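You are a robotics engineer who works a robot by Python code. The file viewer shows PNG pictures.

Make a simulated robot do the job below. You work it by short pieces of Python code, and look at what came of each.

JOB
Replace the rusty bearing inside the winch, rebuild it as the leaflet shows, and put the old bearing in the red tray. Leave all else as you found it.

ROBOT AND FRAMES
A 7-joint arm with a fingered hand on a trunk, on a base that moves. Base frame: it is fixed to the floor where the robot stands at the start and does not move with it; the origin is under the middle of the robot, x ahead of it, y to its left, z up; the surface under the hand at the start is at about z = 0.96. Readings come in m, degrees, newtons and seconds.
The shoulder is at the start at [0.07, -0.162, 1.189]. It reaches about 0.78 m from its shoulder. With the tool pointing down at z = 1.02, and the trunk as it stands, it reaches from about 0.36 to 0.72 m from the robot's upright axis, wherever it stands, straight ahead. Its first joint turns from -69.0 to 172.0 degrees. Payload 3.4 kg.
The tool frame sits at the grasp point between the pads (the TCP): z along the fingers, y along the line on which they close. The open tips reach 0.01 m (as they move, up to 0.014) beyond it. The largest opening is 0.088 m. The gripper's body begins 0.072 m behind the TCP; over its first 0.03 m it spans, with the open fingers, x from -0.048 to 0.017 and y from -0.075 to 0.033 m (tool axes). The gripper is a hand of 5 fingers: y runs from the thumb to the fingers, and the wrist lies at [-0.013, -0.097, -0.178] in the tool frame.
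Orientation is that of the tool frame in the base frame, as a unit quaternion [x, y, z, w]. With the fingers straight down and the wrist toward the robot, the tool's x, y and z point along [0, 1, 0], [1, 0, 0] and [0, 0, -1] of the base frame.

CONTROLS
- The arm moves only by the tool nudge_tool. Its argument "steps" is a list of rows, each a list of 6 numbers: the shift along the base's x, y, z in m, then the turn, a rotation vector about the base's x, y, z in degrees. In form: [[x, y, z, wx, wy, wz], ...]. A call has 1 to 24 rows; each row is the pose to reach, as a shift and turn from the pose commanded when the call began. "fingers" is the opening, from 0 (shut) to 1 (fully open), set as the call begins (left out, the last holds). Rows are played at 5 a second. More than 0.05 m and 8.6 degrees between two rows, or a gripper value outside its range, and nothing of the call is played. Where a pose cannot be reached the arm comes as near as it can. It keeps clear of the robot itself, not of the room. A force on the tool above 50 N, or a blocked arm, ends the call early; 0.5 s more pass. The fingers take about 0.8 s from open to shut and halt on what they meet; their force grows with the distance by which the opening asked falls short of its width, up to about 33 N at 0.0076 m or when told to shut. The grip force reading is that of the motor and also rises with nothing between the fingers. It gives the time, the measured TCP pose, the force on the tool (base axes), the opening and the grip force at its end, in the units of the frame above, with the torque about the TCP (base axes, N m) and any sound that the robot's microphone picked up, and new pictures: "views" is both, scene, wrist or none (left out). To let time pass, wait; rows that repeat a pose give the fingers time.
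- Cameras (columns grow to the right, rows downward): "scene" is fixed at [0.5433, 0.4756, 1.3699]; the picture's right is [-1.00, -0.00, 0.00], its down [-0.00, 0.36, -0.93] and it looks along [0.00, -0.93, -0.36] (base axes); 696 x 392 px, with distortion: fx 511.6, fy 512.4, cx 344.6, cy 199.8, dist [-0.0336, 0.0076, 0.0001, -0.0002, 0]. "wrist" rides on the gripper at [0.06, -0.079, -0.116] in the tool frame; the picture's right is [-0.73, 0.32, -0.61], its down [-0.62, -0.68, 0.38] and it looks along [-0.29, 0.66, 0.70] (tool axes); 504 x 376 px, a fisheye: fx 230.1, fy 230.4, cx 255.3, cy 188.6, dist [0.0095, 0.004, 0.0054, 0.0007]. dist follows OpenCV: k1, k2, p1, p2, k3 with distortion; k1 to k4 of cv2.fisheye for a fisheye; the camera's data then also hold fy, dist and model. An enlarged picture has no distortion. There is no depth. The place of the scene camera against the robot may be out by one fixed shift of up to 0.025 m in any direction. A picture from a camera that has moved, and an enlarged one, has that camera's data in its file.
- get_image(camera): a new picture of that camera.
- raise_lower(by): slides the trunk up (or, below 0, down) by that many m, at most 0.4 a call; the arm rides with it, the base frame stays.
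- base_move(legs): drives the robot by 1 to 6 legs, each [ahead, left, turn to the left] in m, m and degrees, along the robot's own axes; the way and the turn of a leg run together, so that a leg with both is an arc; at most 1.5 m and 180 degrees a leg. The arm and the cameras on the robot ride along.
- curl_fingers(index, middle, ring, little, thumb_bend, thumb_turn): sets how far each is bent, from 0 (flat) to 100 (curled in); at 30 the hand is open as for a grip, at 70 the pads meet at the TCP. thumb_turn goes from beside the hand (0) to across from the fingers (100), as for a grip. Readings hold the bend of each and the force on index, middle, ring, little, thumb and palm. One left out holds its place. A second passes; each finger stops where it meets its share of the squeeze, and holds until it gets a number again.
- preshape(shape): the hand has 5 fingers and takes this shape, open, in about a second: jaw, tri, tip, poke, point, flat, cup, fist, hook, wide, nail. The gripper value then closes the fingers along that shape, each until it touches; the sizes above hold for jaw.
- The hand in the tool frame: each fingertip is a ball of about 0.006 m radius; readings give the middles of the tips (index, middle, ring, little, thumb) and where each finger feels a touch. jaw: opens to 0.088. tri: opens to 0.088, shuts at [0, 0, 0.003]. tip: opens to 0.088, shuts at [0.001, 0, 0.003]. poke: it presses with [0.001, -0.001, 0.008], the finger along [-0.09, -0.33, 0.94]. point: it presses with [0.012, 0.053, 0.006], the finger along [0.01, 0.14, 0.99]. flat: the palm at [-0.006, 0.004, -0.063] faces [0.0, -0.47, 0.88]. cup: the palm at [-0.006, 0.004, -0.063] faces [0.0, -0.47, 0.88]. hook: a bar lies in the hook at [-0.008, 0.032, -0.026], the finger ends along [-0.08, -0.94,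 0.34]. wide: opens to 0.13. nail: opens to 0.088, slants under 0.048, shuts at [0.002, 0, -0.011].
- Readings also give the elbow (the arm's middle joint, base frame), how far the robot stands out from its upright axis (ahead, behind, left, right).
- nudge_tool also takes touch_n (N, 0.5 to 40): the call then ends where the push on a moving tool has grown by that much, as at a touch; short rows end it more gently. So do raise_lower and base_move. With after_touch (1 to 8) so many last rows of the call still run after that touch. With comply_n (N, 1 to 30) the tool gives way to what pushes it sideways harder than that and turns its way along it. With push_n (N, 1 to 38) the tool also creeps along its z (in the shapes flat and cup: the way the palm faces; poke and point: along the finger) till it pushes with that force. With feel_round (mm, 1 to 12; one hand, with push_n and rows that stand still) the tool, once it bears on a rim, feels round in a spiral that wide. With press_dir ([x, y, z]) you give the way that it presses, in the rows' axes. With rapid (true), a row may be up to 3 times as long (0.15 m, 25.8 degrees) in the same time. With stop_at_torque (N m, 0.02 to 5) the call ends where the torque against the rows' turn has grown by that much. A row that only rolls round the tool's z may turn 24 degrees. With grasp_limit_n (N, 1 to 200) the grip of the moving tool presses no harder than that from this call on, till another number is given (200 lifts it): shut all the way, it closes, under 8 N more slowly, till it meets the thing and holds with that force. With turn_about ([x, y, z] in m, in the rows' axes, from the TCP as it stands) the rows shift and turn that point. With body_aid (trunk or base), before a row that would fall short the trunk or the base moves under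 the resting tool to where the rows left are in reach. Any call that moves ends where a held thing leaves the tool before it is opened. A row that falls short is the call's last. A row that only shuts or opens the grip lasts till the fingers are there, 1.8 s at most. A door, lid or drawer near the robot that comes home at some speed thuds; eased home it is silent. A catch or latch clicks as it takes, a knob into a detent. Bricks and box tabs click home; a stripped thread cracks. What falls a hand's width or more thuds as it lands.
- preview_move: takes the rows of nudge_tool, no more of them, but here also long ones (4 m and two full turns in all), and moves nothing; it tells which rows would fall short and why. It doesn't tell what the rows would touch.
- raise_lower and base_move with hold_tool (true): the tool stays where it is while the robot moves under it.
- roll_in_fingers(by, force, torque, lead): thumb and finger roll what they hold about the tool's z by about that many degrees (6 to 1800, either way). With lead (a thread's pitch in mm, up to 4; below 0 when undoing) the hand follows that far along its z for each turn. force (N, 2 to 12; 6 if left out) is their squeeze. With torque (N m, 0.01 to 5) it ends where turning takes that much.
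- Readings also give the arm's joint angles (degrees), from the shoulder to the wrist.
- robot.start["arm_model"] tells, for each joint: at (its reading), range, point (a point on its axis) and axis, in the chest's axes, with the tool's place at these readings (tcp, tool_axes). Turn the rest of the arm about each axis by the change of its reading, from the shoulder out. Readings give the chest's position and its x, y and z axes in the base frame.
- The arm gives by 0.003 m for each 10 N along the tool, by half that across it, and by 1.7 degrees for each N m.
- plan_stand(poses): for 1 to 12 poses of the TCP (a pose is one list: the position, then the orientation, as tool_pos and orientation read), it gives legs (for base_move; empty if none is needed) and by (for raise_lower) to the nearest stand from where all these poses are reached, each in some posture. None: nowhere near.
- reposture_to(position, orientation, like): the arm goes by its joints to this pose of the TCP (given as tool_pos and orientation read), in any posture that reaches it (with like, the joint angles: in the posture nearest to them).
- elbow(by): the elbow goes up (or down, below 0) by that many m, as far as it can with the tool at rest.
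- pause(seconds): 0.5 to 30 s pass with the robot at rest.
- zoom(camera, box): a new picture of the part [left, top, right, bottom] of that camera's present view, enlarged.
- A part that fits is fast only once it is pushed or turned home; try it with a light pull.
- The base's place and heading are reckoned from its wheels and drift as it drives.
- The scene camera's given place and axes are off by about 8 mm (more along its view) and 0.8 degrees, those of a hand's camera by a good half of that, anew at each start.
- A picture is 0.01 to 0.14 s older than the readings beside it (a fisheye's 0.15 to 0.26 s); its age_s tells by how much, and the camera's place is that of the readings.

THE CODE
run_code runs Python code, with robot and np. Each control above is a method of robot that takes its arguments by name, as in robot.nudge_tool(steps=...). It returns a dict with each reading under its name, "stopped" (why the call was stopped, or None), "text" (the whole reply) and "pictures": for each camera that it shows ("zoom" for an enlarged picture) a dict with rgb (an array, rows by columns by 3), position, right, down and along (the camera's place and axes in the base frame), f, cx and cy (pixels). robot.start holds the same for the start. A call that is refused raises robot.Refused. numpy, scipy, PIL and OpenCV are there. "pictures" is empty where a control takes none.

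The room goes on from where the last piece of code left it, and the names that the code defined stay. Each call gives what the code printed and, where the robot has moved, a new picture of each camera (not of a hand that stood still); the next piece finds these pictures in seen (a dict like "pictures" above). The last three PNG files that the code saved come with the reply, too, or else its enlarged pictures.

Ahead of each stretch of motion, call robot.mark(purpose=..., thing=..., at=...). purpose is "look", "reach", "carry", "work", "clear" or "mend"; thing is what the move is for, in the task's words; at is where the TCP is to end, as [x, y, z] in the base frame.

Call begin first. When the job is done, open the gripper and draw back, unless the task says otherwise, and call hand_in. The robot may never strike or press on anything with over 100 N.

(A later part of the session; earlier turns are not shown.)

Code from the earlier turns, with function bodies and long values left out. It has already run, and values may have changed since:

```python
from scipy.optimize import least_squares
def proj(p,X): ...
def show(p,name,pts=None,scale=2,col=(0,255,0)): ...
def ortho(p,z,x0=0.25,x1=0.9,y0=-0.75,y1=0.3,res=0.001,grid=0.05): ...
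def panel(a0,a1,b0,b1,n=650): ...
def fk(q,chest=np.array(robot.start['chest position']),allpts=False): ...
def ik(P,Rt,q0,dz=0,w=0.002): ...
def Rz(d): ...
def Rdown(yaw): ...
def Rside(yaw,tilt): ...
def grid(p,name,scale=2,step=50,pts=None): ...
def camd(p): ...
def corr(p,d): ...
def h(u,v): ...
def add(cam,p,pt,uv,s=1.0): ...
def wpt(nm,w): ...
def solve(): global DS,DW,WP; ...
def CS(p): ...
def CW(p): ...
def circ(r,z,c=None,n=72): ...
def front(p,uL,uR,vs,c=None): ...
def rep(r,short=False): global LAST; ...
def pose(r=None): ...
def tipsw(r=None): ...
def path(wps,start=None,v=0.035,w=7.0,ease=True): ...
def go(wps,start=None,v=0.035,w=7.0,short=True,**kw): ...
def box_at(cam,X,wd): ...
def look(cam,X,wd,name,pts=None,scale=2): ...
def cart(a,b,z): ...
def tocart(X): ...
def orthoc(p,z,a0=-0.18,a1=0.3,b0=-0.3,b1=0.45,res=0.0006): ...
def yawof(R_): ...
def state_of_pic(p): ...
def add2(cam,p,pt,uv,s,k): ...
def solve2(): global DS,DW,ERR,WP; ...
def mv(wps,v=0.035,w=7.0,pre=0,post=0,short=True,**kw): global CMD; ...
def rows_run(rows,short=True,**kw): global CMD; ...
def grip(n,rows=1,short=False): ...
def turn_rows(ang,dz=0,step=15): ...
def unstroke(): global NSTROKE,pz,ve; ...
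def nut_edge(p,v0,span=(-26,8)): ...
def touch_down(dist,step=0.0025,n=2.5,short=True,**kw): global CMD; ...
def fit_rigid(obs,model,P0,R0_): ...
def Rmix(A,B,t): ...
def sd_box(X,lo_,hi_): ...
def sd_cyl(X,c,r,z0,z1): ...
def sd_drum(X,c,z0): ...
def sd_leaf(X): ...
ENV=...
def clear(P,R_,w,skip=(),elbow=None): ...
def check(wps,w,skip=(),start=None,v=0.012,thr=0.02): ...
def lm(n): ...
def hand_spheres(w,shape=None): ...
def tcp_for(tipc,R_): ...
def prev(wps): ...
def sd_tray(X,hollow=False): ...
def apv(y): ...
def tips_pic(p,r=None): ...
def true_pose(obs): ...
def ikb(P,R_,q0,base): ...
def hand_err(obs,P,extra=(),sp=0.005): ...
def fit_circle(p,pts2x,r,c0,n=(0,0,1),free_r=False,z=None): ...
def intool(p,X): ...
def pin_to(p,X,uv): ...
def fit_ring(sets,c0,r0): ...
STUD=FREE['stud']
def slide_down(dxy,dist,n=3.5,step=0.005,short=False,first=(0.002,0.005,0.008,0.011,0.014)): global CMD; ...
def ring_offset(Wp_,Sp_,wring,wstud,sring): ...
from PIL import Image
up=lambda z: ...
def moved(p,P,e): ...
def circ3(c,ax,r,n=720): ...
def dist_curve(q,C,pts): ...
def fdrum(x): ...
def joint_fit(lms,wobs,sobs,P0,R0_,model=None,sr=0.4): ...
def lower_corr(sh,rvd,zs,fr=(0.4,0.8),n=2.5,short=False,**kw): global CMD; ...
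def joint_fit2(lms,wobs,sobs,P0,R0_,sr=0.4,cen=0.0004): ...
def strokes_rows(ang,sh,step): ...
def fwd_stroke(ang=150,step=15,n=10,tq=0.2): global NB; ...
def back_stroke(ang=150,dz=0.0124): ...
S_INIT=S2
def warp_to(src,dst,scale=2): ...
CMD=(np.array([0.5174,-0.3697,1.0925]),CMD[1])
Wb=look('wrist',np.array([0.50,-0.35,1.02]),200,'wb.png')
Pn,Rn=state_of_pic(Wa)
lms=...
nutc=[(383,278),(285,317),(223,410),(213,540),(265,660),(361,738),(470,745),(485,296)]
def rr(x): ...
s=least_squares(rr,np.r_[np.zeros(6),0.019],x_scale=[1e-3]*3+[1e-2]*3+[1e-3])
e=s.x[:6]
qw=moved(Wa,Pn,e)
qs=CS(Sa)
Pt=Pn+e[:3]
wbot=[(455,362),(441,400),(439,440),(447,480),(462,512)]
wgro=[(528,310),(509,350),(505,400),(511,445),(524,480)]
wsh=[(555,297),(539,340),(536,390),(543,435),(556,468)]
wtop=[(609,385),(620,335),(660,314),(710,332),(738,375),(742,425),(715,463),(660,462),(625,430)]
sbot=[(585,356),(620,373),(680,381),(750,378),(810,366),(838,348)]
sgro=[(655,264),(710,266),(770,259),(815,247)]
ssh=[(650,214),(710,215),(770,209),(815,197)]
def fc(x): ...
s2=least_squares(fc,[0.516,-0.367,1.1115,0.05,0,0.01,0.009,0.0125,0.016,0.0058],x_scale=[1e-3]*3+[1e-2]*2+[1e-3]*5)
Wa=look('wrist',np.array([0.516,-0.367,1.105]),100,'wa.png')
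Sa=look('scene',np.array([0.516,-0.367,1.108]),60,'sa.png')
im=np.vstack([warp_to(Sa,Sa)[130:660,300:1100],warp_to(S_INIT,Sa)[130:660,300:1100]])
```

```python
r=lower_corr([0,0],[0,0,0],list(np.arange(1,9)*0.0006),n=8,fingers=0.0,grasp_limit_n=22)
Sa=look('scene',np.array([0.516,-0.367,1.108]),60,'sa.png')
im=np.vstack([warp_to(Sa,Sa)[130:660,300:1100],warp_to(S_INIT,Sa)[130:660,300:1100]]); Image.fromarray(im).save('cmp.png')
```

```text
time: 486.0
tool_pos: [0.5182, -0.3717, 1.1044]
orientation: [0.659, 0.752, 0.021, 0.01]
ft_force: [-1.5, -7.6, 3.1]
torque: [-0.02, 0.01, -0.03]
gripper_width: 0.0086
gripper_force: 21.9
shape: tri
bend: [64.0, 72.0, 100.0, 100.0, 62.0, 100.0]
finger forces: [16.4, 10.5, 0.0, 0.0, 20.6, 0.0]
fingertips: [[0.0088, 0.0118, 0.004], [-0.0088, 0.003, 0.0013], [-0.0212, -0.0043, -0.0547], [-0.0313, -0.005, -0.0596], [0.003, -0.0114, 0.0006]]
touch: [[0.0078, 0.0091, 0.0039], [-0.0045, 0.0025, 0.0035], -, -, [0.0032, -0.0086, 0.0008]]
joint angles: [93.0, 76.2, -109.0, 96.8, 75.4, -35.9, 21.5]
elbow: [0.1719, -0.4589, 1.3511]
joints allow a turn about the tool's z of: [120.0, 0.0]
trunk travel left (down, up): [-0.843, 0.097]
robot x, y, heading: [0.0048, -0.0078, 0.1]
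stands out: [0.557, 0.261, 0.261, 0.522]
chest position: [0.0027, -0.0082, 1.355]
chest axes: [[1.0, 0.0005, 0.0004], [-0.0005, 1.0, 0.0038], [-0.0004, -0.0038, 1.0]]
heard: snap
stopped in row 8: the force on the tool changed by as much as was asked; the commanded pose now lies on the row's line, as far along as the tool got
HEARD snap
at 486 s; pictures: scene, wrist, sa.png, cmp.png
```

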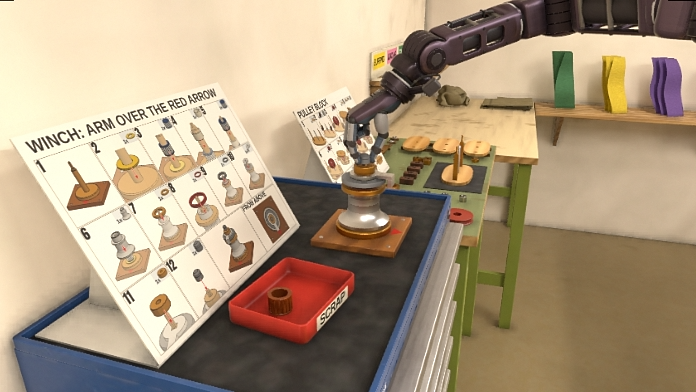

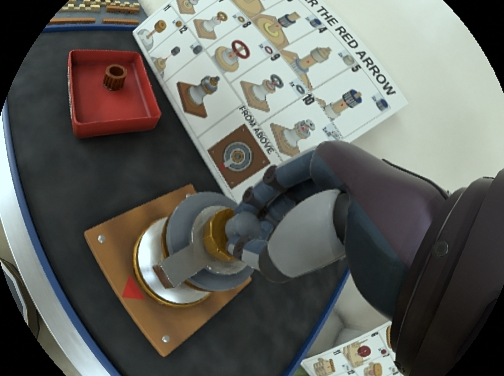

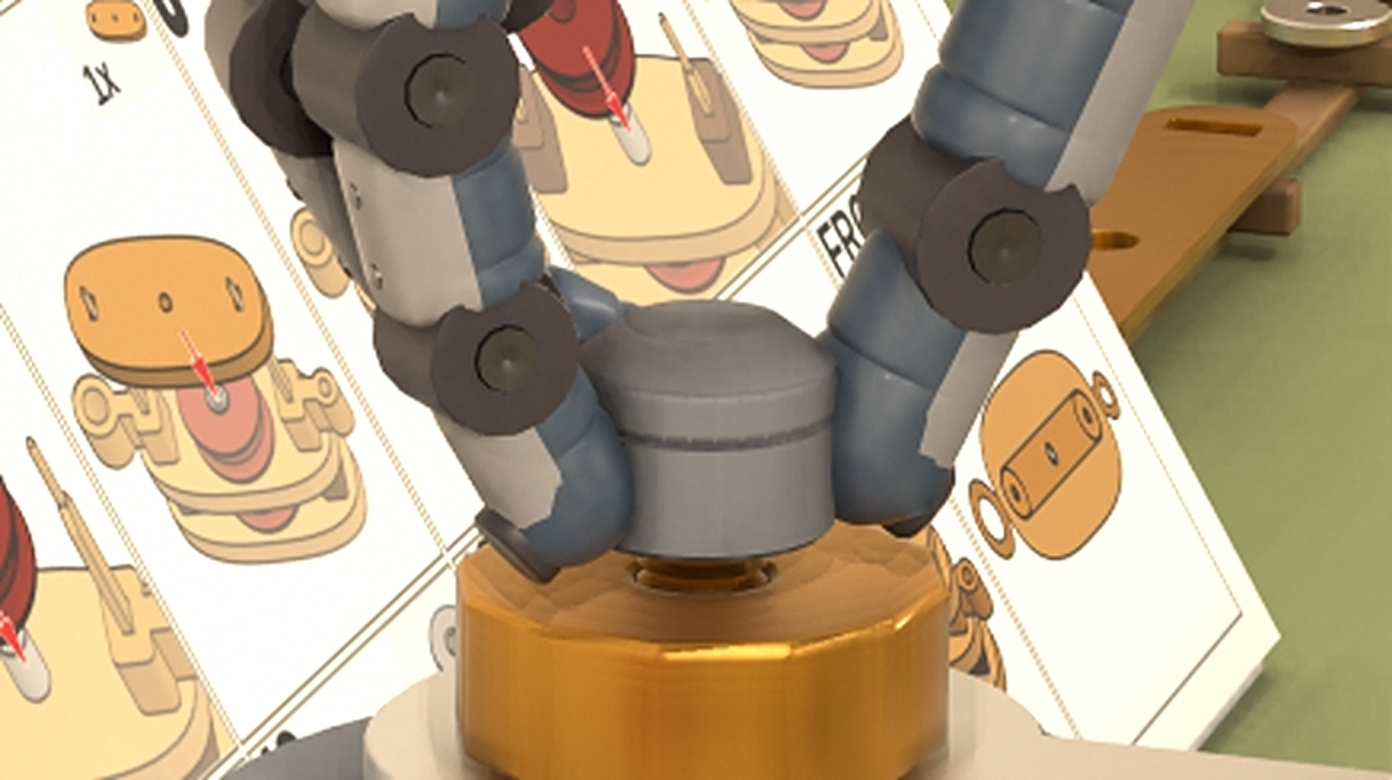

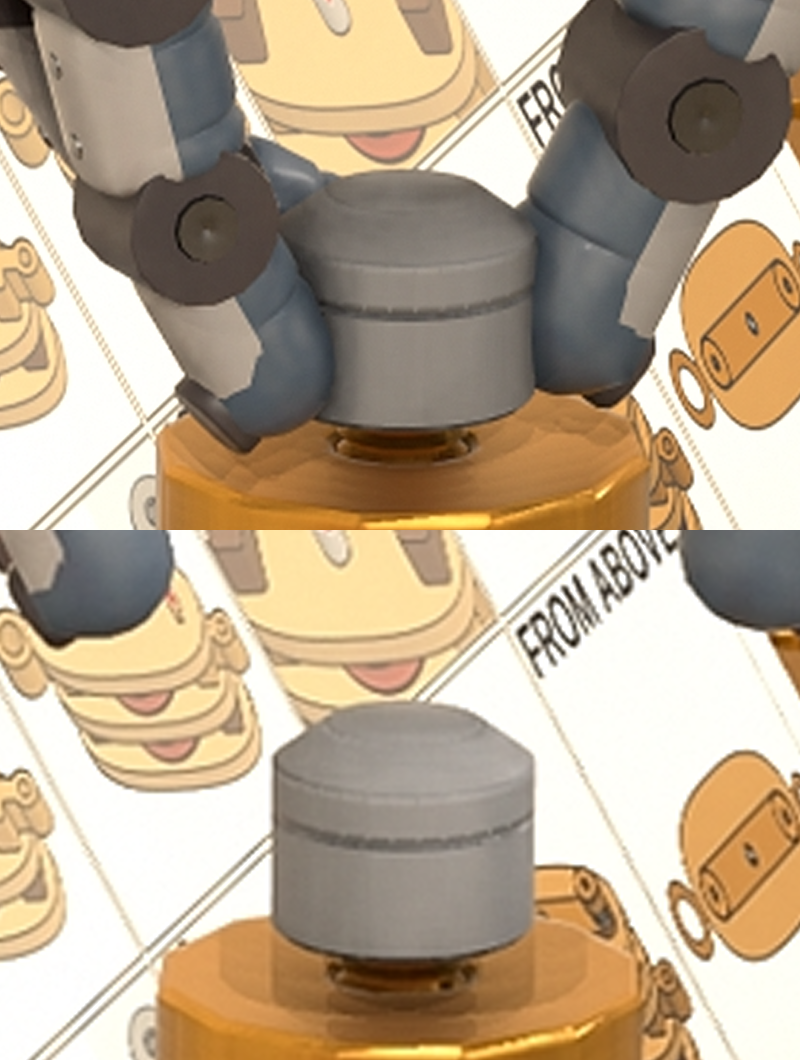

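```python
r=rows_run([[0,0.0003*i,0.0006*i,0,0,0] for i in range(1,6)]+[[0,0.0015,0.003,0,0,0]]*2,short=False,fingers=0.0,grasp_limit_n=10)
Sa=look('scene',np.array([0.516,-0.367,1.108]),60,'sa.png')
im=np.vstack([warp_to(Sa,Sa)[130:660,300:1100],warp_to(S_INIT,Sa)[130:660,300:1100]]); Image.fromarray(im).save('cmp.png')
```

```text
time: 487.6
tool_pos: [0.5204, -0.3724, 1.1065]
orientation: [0.66, 0.751, 0.02, 0.009]
ft_force: [1.2, -10.0, -0.9]
mean force: [0.47, -10.37, -0.28]
torque: [-0.07, 0.01, -0.06]
gripper_width: 0.0108
gripper_force: 10.0
shape: tri
bend: [65.0, 70.0, 100.0, 100.0, 62.0, 100.0]
finger forces: [7.7, 8.8, 0.0, 0.0, 8.1, 0.0]
fingertips: [[0.0081, 0.0106, 0.0025], [-0.0079, 0.0059, 0.0019], [-0.0212, -0.0043, -0.0547], [-0.0313, -0.005, -0.0596], [-0.0015, -0.0128, 0.0021]]
touch: [[0.0075, 0.0082, 0.0032], [-0.004, 0.0037, 0.0073], -, -, [0.001, -0.01, 0.001]]
joint angles: [93.2, 76.1, -108.8, 97.2, 74.6, -36.5, 22.5]
elbow: [0.1738, -0.4565, 1.3521]
joints allow a turn about the tool's z of: [120.0, -80.0]
trunk travel left (down, up): [-0.843, 0.097]
robot x, y, heading: [0.0048, -0.0077, 0.1]
stands out: [0.56, 0.261, 0.261, 0.523]
chest position: [0.0036, -0.01, 1.3563]
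chest axes: [[1.0, 0.0007, -0.0007], [-0.0007, 1.0, 0.005], [0.0007, -0.005, 1.0]]
at 488 s; pictures: scene, wrist, sa.png, cmp.png
```

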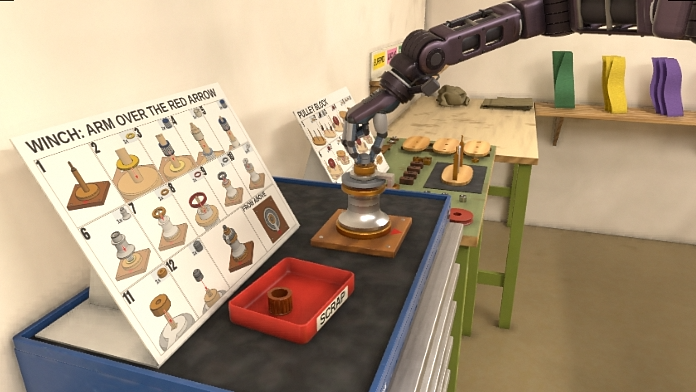

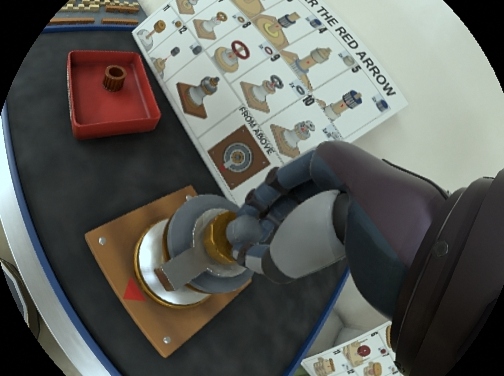

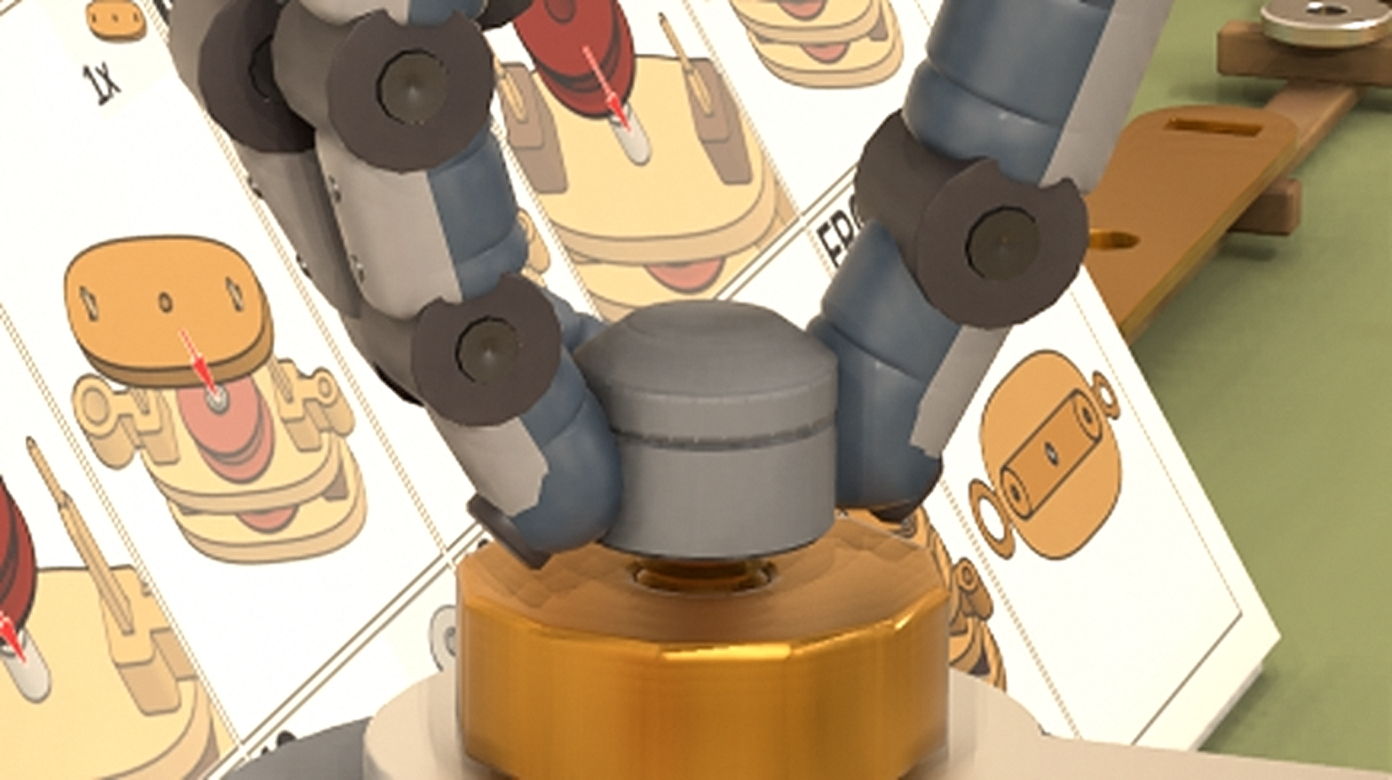

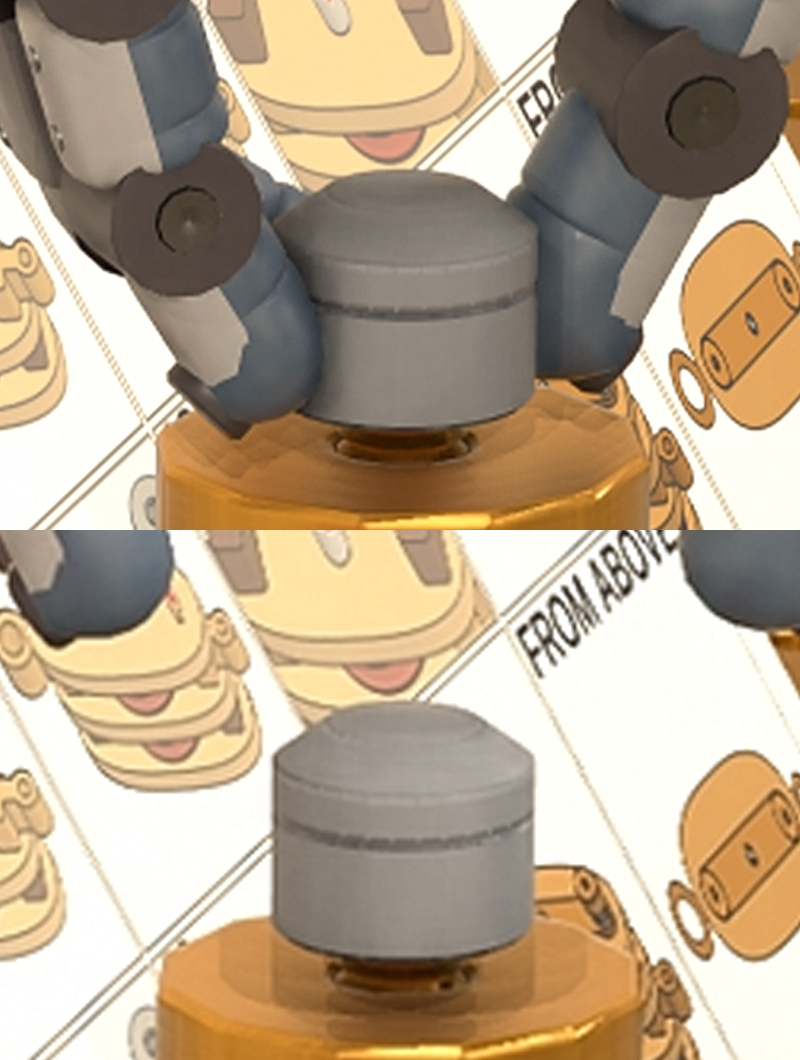

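```python
r=rows_run([[0,-0.001*i,0.0004*i,0,0,0] for i in range(1,6)]+[[0,-0.005,0.002,0,0,0]]*2,short=False)
Sa=look('scene',np.array([0.516,-0.367,1.108]),60,'sa.png')
im=np.vstack([warp_to(Sa,Sa)[130:660,300:1100],warp_to(S_INIT,Sa)[130:660,300:1100]]); Image.fromarray(im).save('cmp.png')
```

```text
time: 489.0
tool_pos: [0.5217, -0.3723, 1.106]
orientation: [0.657, 0.753, 0.021, 0.008]
ft_force: [-1.8, -2.3, -3.8]
mean force: [-0.08, -1.99, -3.6]
torque: [-0.01, 0.03, 0.03]
gripper_width: 0.0103
gripper_force: 10.3
shape: tri
bend: [65.0, 70.0, 100.0, 100.0, 63.0, 100.0]
finger forces: [8.5, 2.6, 0.0, 0.0, 8.5, 0.0]
fingertips: [[0.0069, 0.0104, 0.004], [-0.0066, 0.0066, 0.0025], [-0.0212, -0.0043, -0.0547], [-0.0313, -0.005, -0.0596], [-0.0015, -0.0128, 0.0021]]
touch: [[0.0063, 0.0081, 0.0023], [-0.0034, 0.0052, 0.0046], -, -, [0.0019, -0.0107, 0.0006]]
joint angles: [93.0, 76.2, -108.6, 96.5, 76.4, -36.2, 20.5]
elbow: [0.1738, -0.4617, 1.352]
joints allow a turn about the tool's z of: [120.0, -80.0]
trunk travel left (down, up): [-0.843, 0.097]
robot x, y, heading: [0.0047, -0.0076, 0.1]
stands out: [0.56, 0.261, 0.261, 0.521]
chest position: [0.0047, -0.0077, 1.3569]
chest axes: [[1.0, 0.0007, -0.0008], [-0.0007, 1.0, 0.0033], [0.0008, -0.0033, 1.0]]
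at 489 s; pictures: scene, wrist, sa.png, cmp.png
```

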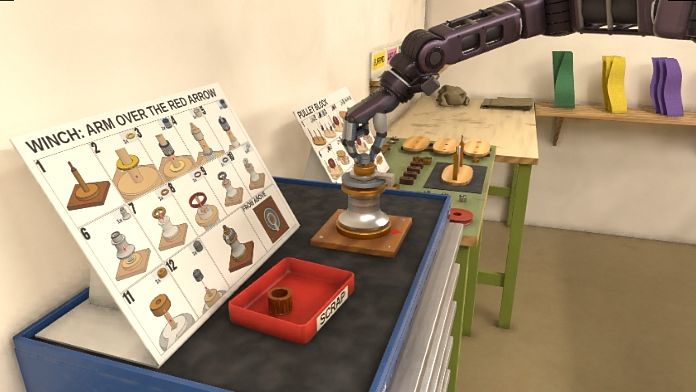

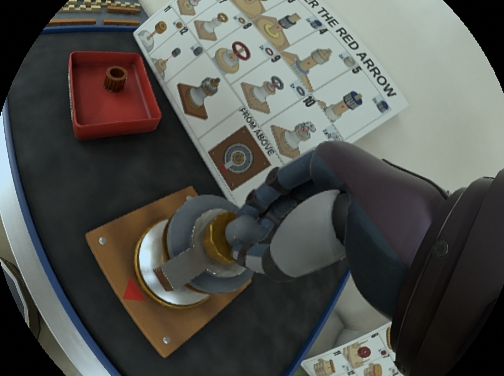

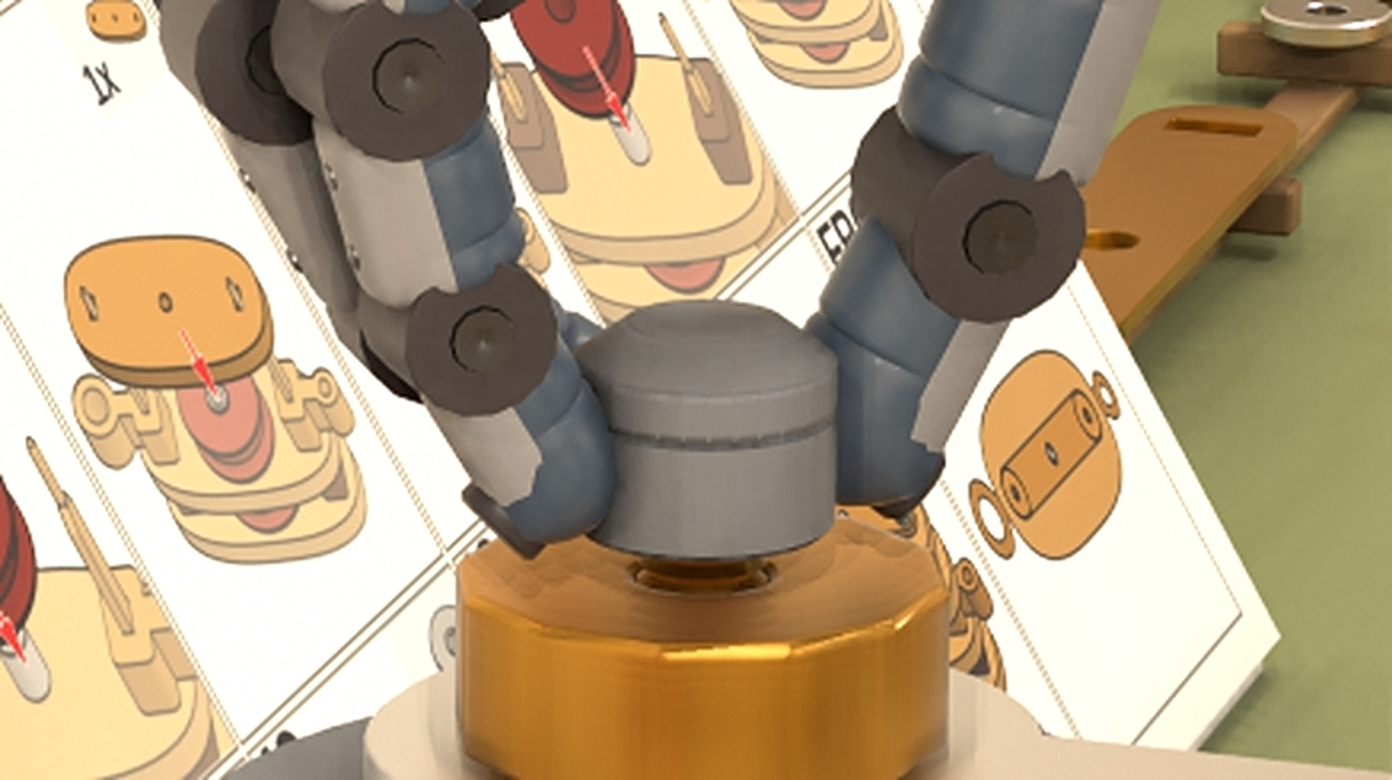

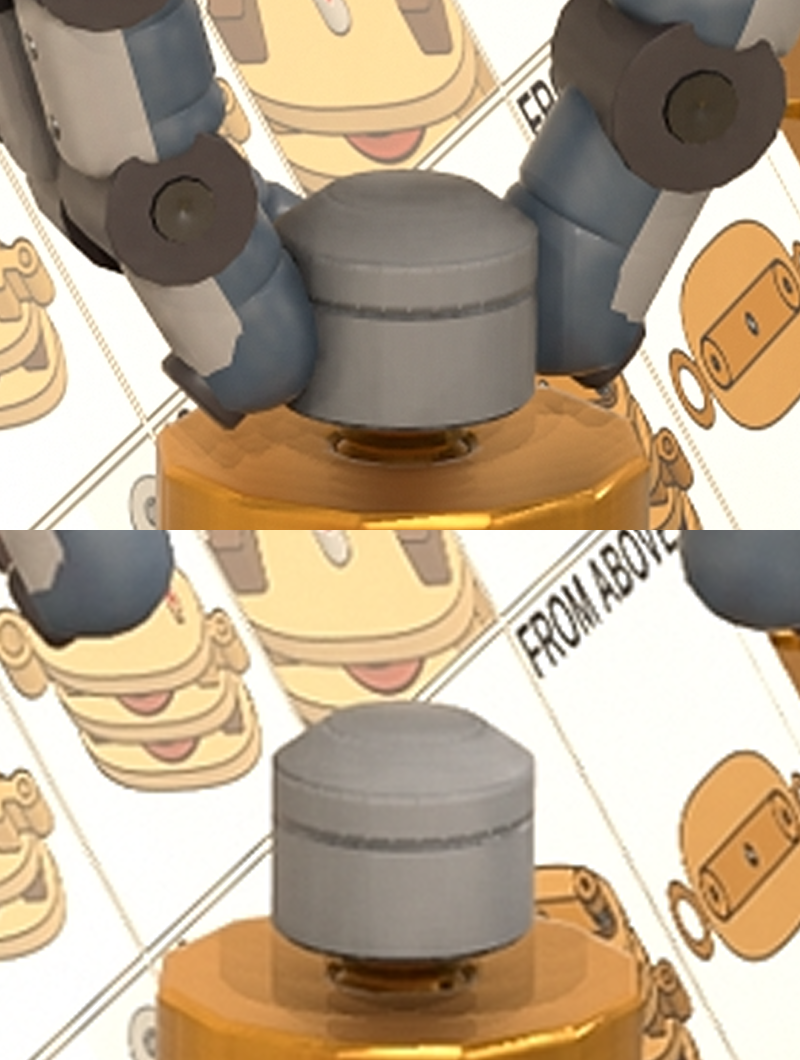

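```python
ENV['cap']=lambda X:sd_cyl(X,(0,0),.01,1.09,1.114)
c=CMD; END=np.array([0.445,-0.315,1.19])
wps=[(c[0]+up(0.035),None,0.018),(c[0]+np.array([-0.025,0.018,0.065]),Rmix(c[1],Rdown(0),0.4),0.028),(END,Rdown(0),0.025)]
check(wps,0.085,thr=0.03)
pv=robot.preview_move(steps=path(wps,c))['text'].split('finger')[0]; print(pv)
assert 'every row' in pv
robot.mark(purpose='clear',thing='grey cap',at=[0.445,-0.315,1.19])
r=mv(wps,pre=1,short=False,fingers=1.0)
Sa=look('scene',np.array([0.516,-0.367,1.04]),190,'sa.png')
Wa=look('wrist',np.array([0.516,-0.35,1.03]),200,'wa.png')
S0=robot.start['pictures']['scene']['rgb']; Sn=robot.get_image(camera='scene')['pictures']['scene']['rgb']
Image.fromarray(np.vstack([S0,Sn]).astype(np.uint8)).resize((1218,1372),Image.LANCZOS).save('cmp.png')
```

```text
{'arm': (0.0279, 0.0), 'cap': (0.0294, 0.0), 'nut': (0.0264, 0.0)}
every row is in reach

time: 497.2
tool_pos: [0.4486, -0.3134, 1.1883]
orientation: [0.709, 0.705, -0.001, -0.001]
ft_force: [-0.1, 0.6, 0.2]
torque: [-0.03, -0.02, -0.01]
gripper_width: 0.0821
gripper_force: 0.0
shape: tri
bend: [31.0, 30.0, 95.0, 97.0, 34.0, 98.0]
finger forces: [0.1, 0.0, 0.1, 0.0, 0.0, 0.0]
fingertips: [[0.0077, 0.0489, 0.0022], [-0.0074, 0.0496, 0.0035], [-0.0207, -0.0058, -0.0475], [-0.0297, -0.0069, -0.0515], [-0.0003, -0.0501, 0.001]]
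joint angles: [101.9, 84.0, -100.1, 124.0, 66.2, -63.6, 46.1]
elbow: [0.1338, -0.4705, 1.3644]
joints allow a turn about the tool's z of: [30.0, -90.0]
trunk travel left (down, up): [-0.842, 0.098]
robot x, y, heading: [0.0048, -0.0077, 0.1]
stands out: [0.509, 0.261, 0.261, 0.534]
chest position: [0.0032, -0.0067, 1.3564]
chest axes: [[1.0, 0.0006, -0.0002], [-0.0006, 1.0, 0.0023], [0.0002, -0.0023, 1.0]]
at 497 s; pictures: scene, wrist, sa.png, wa.png, cmp.png
```

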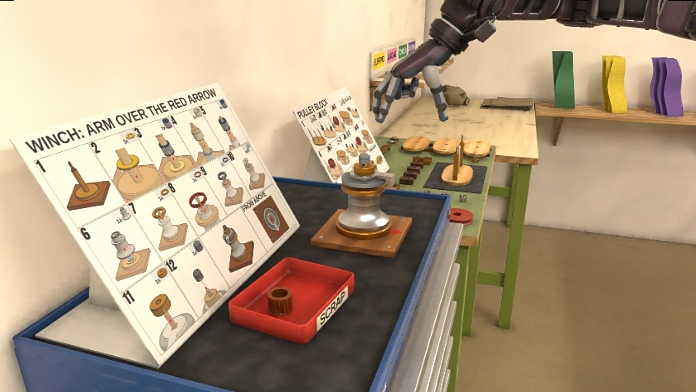

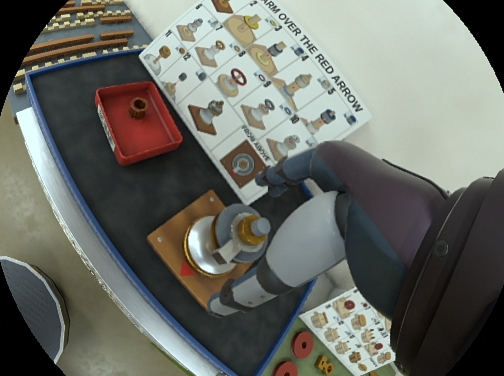

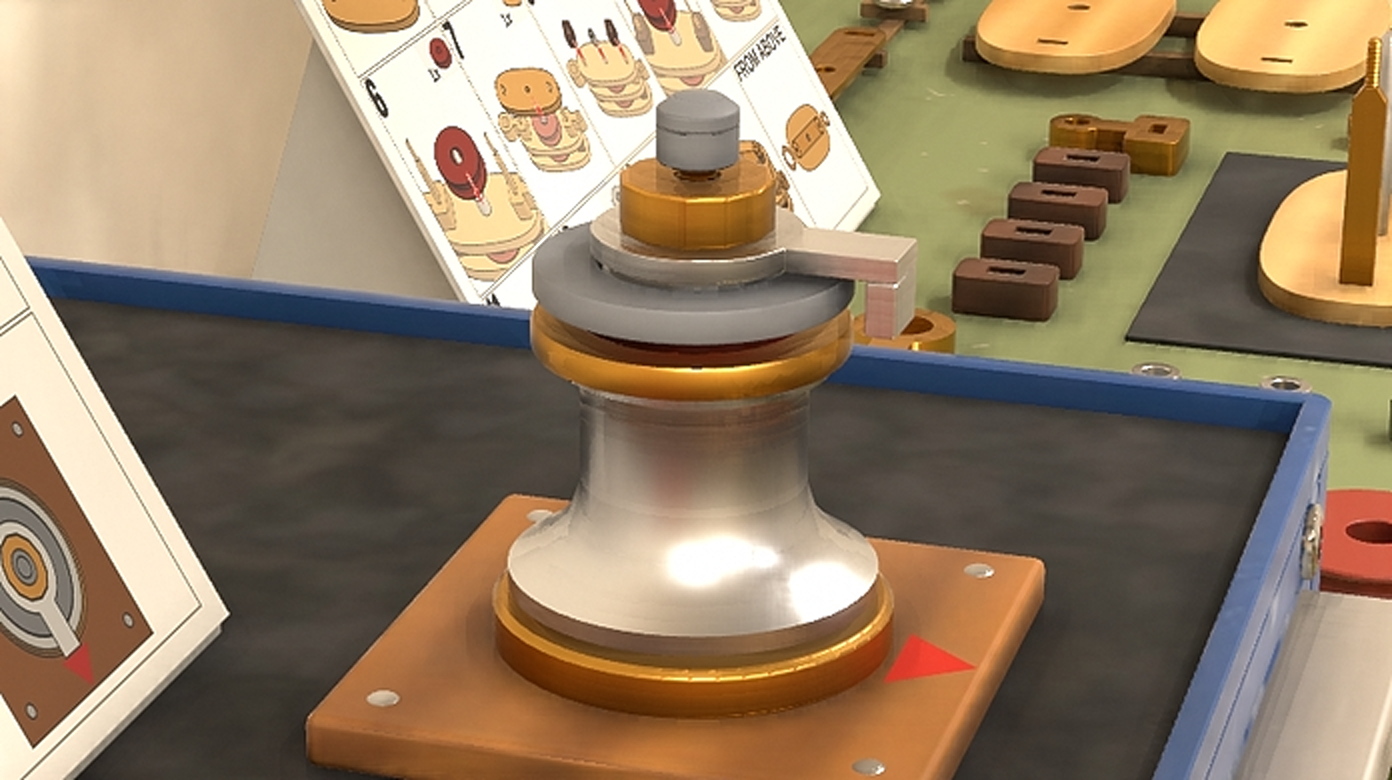

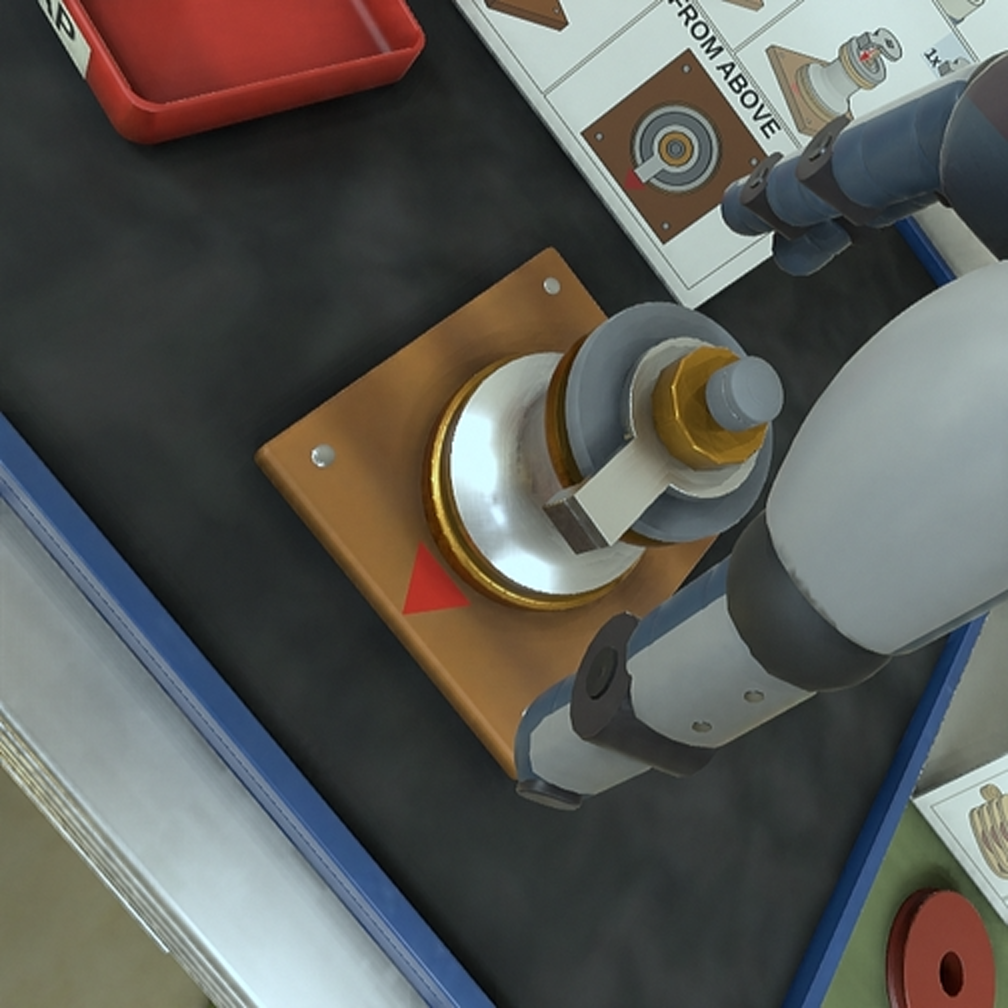

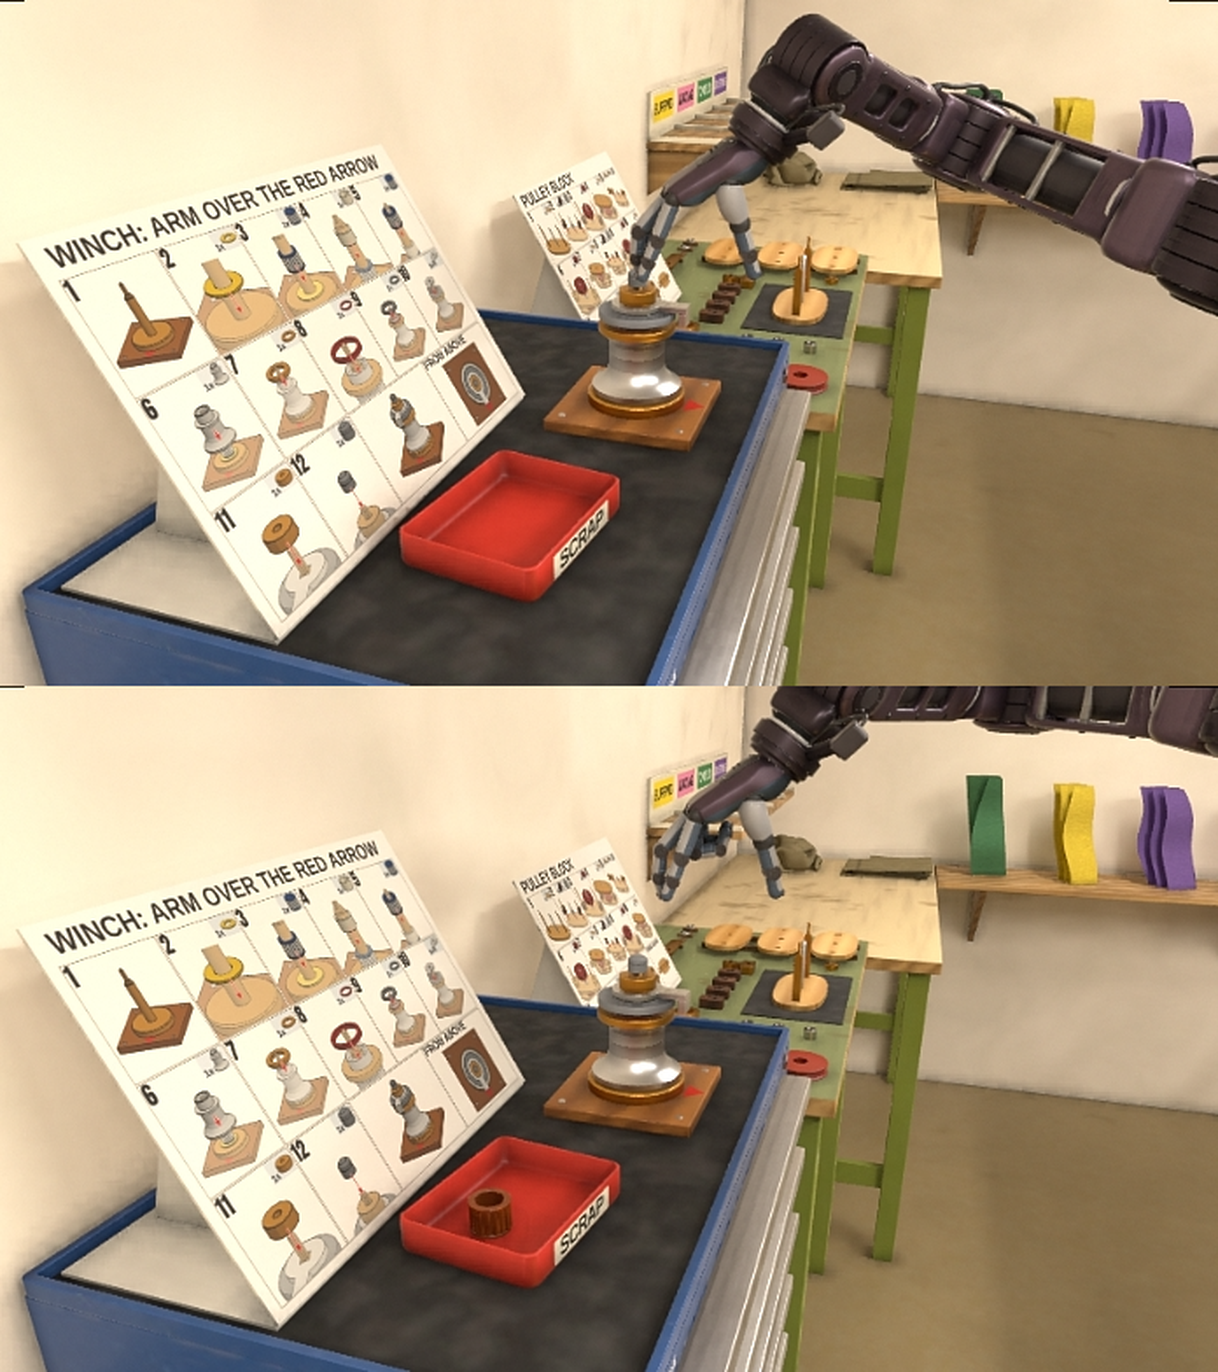

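Request:
hand_in()

```text
Handed in.
```

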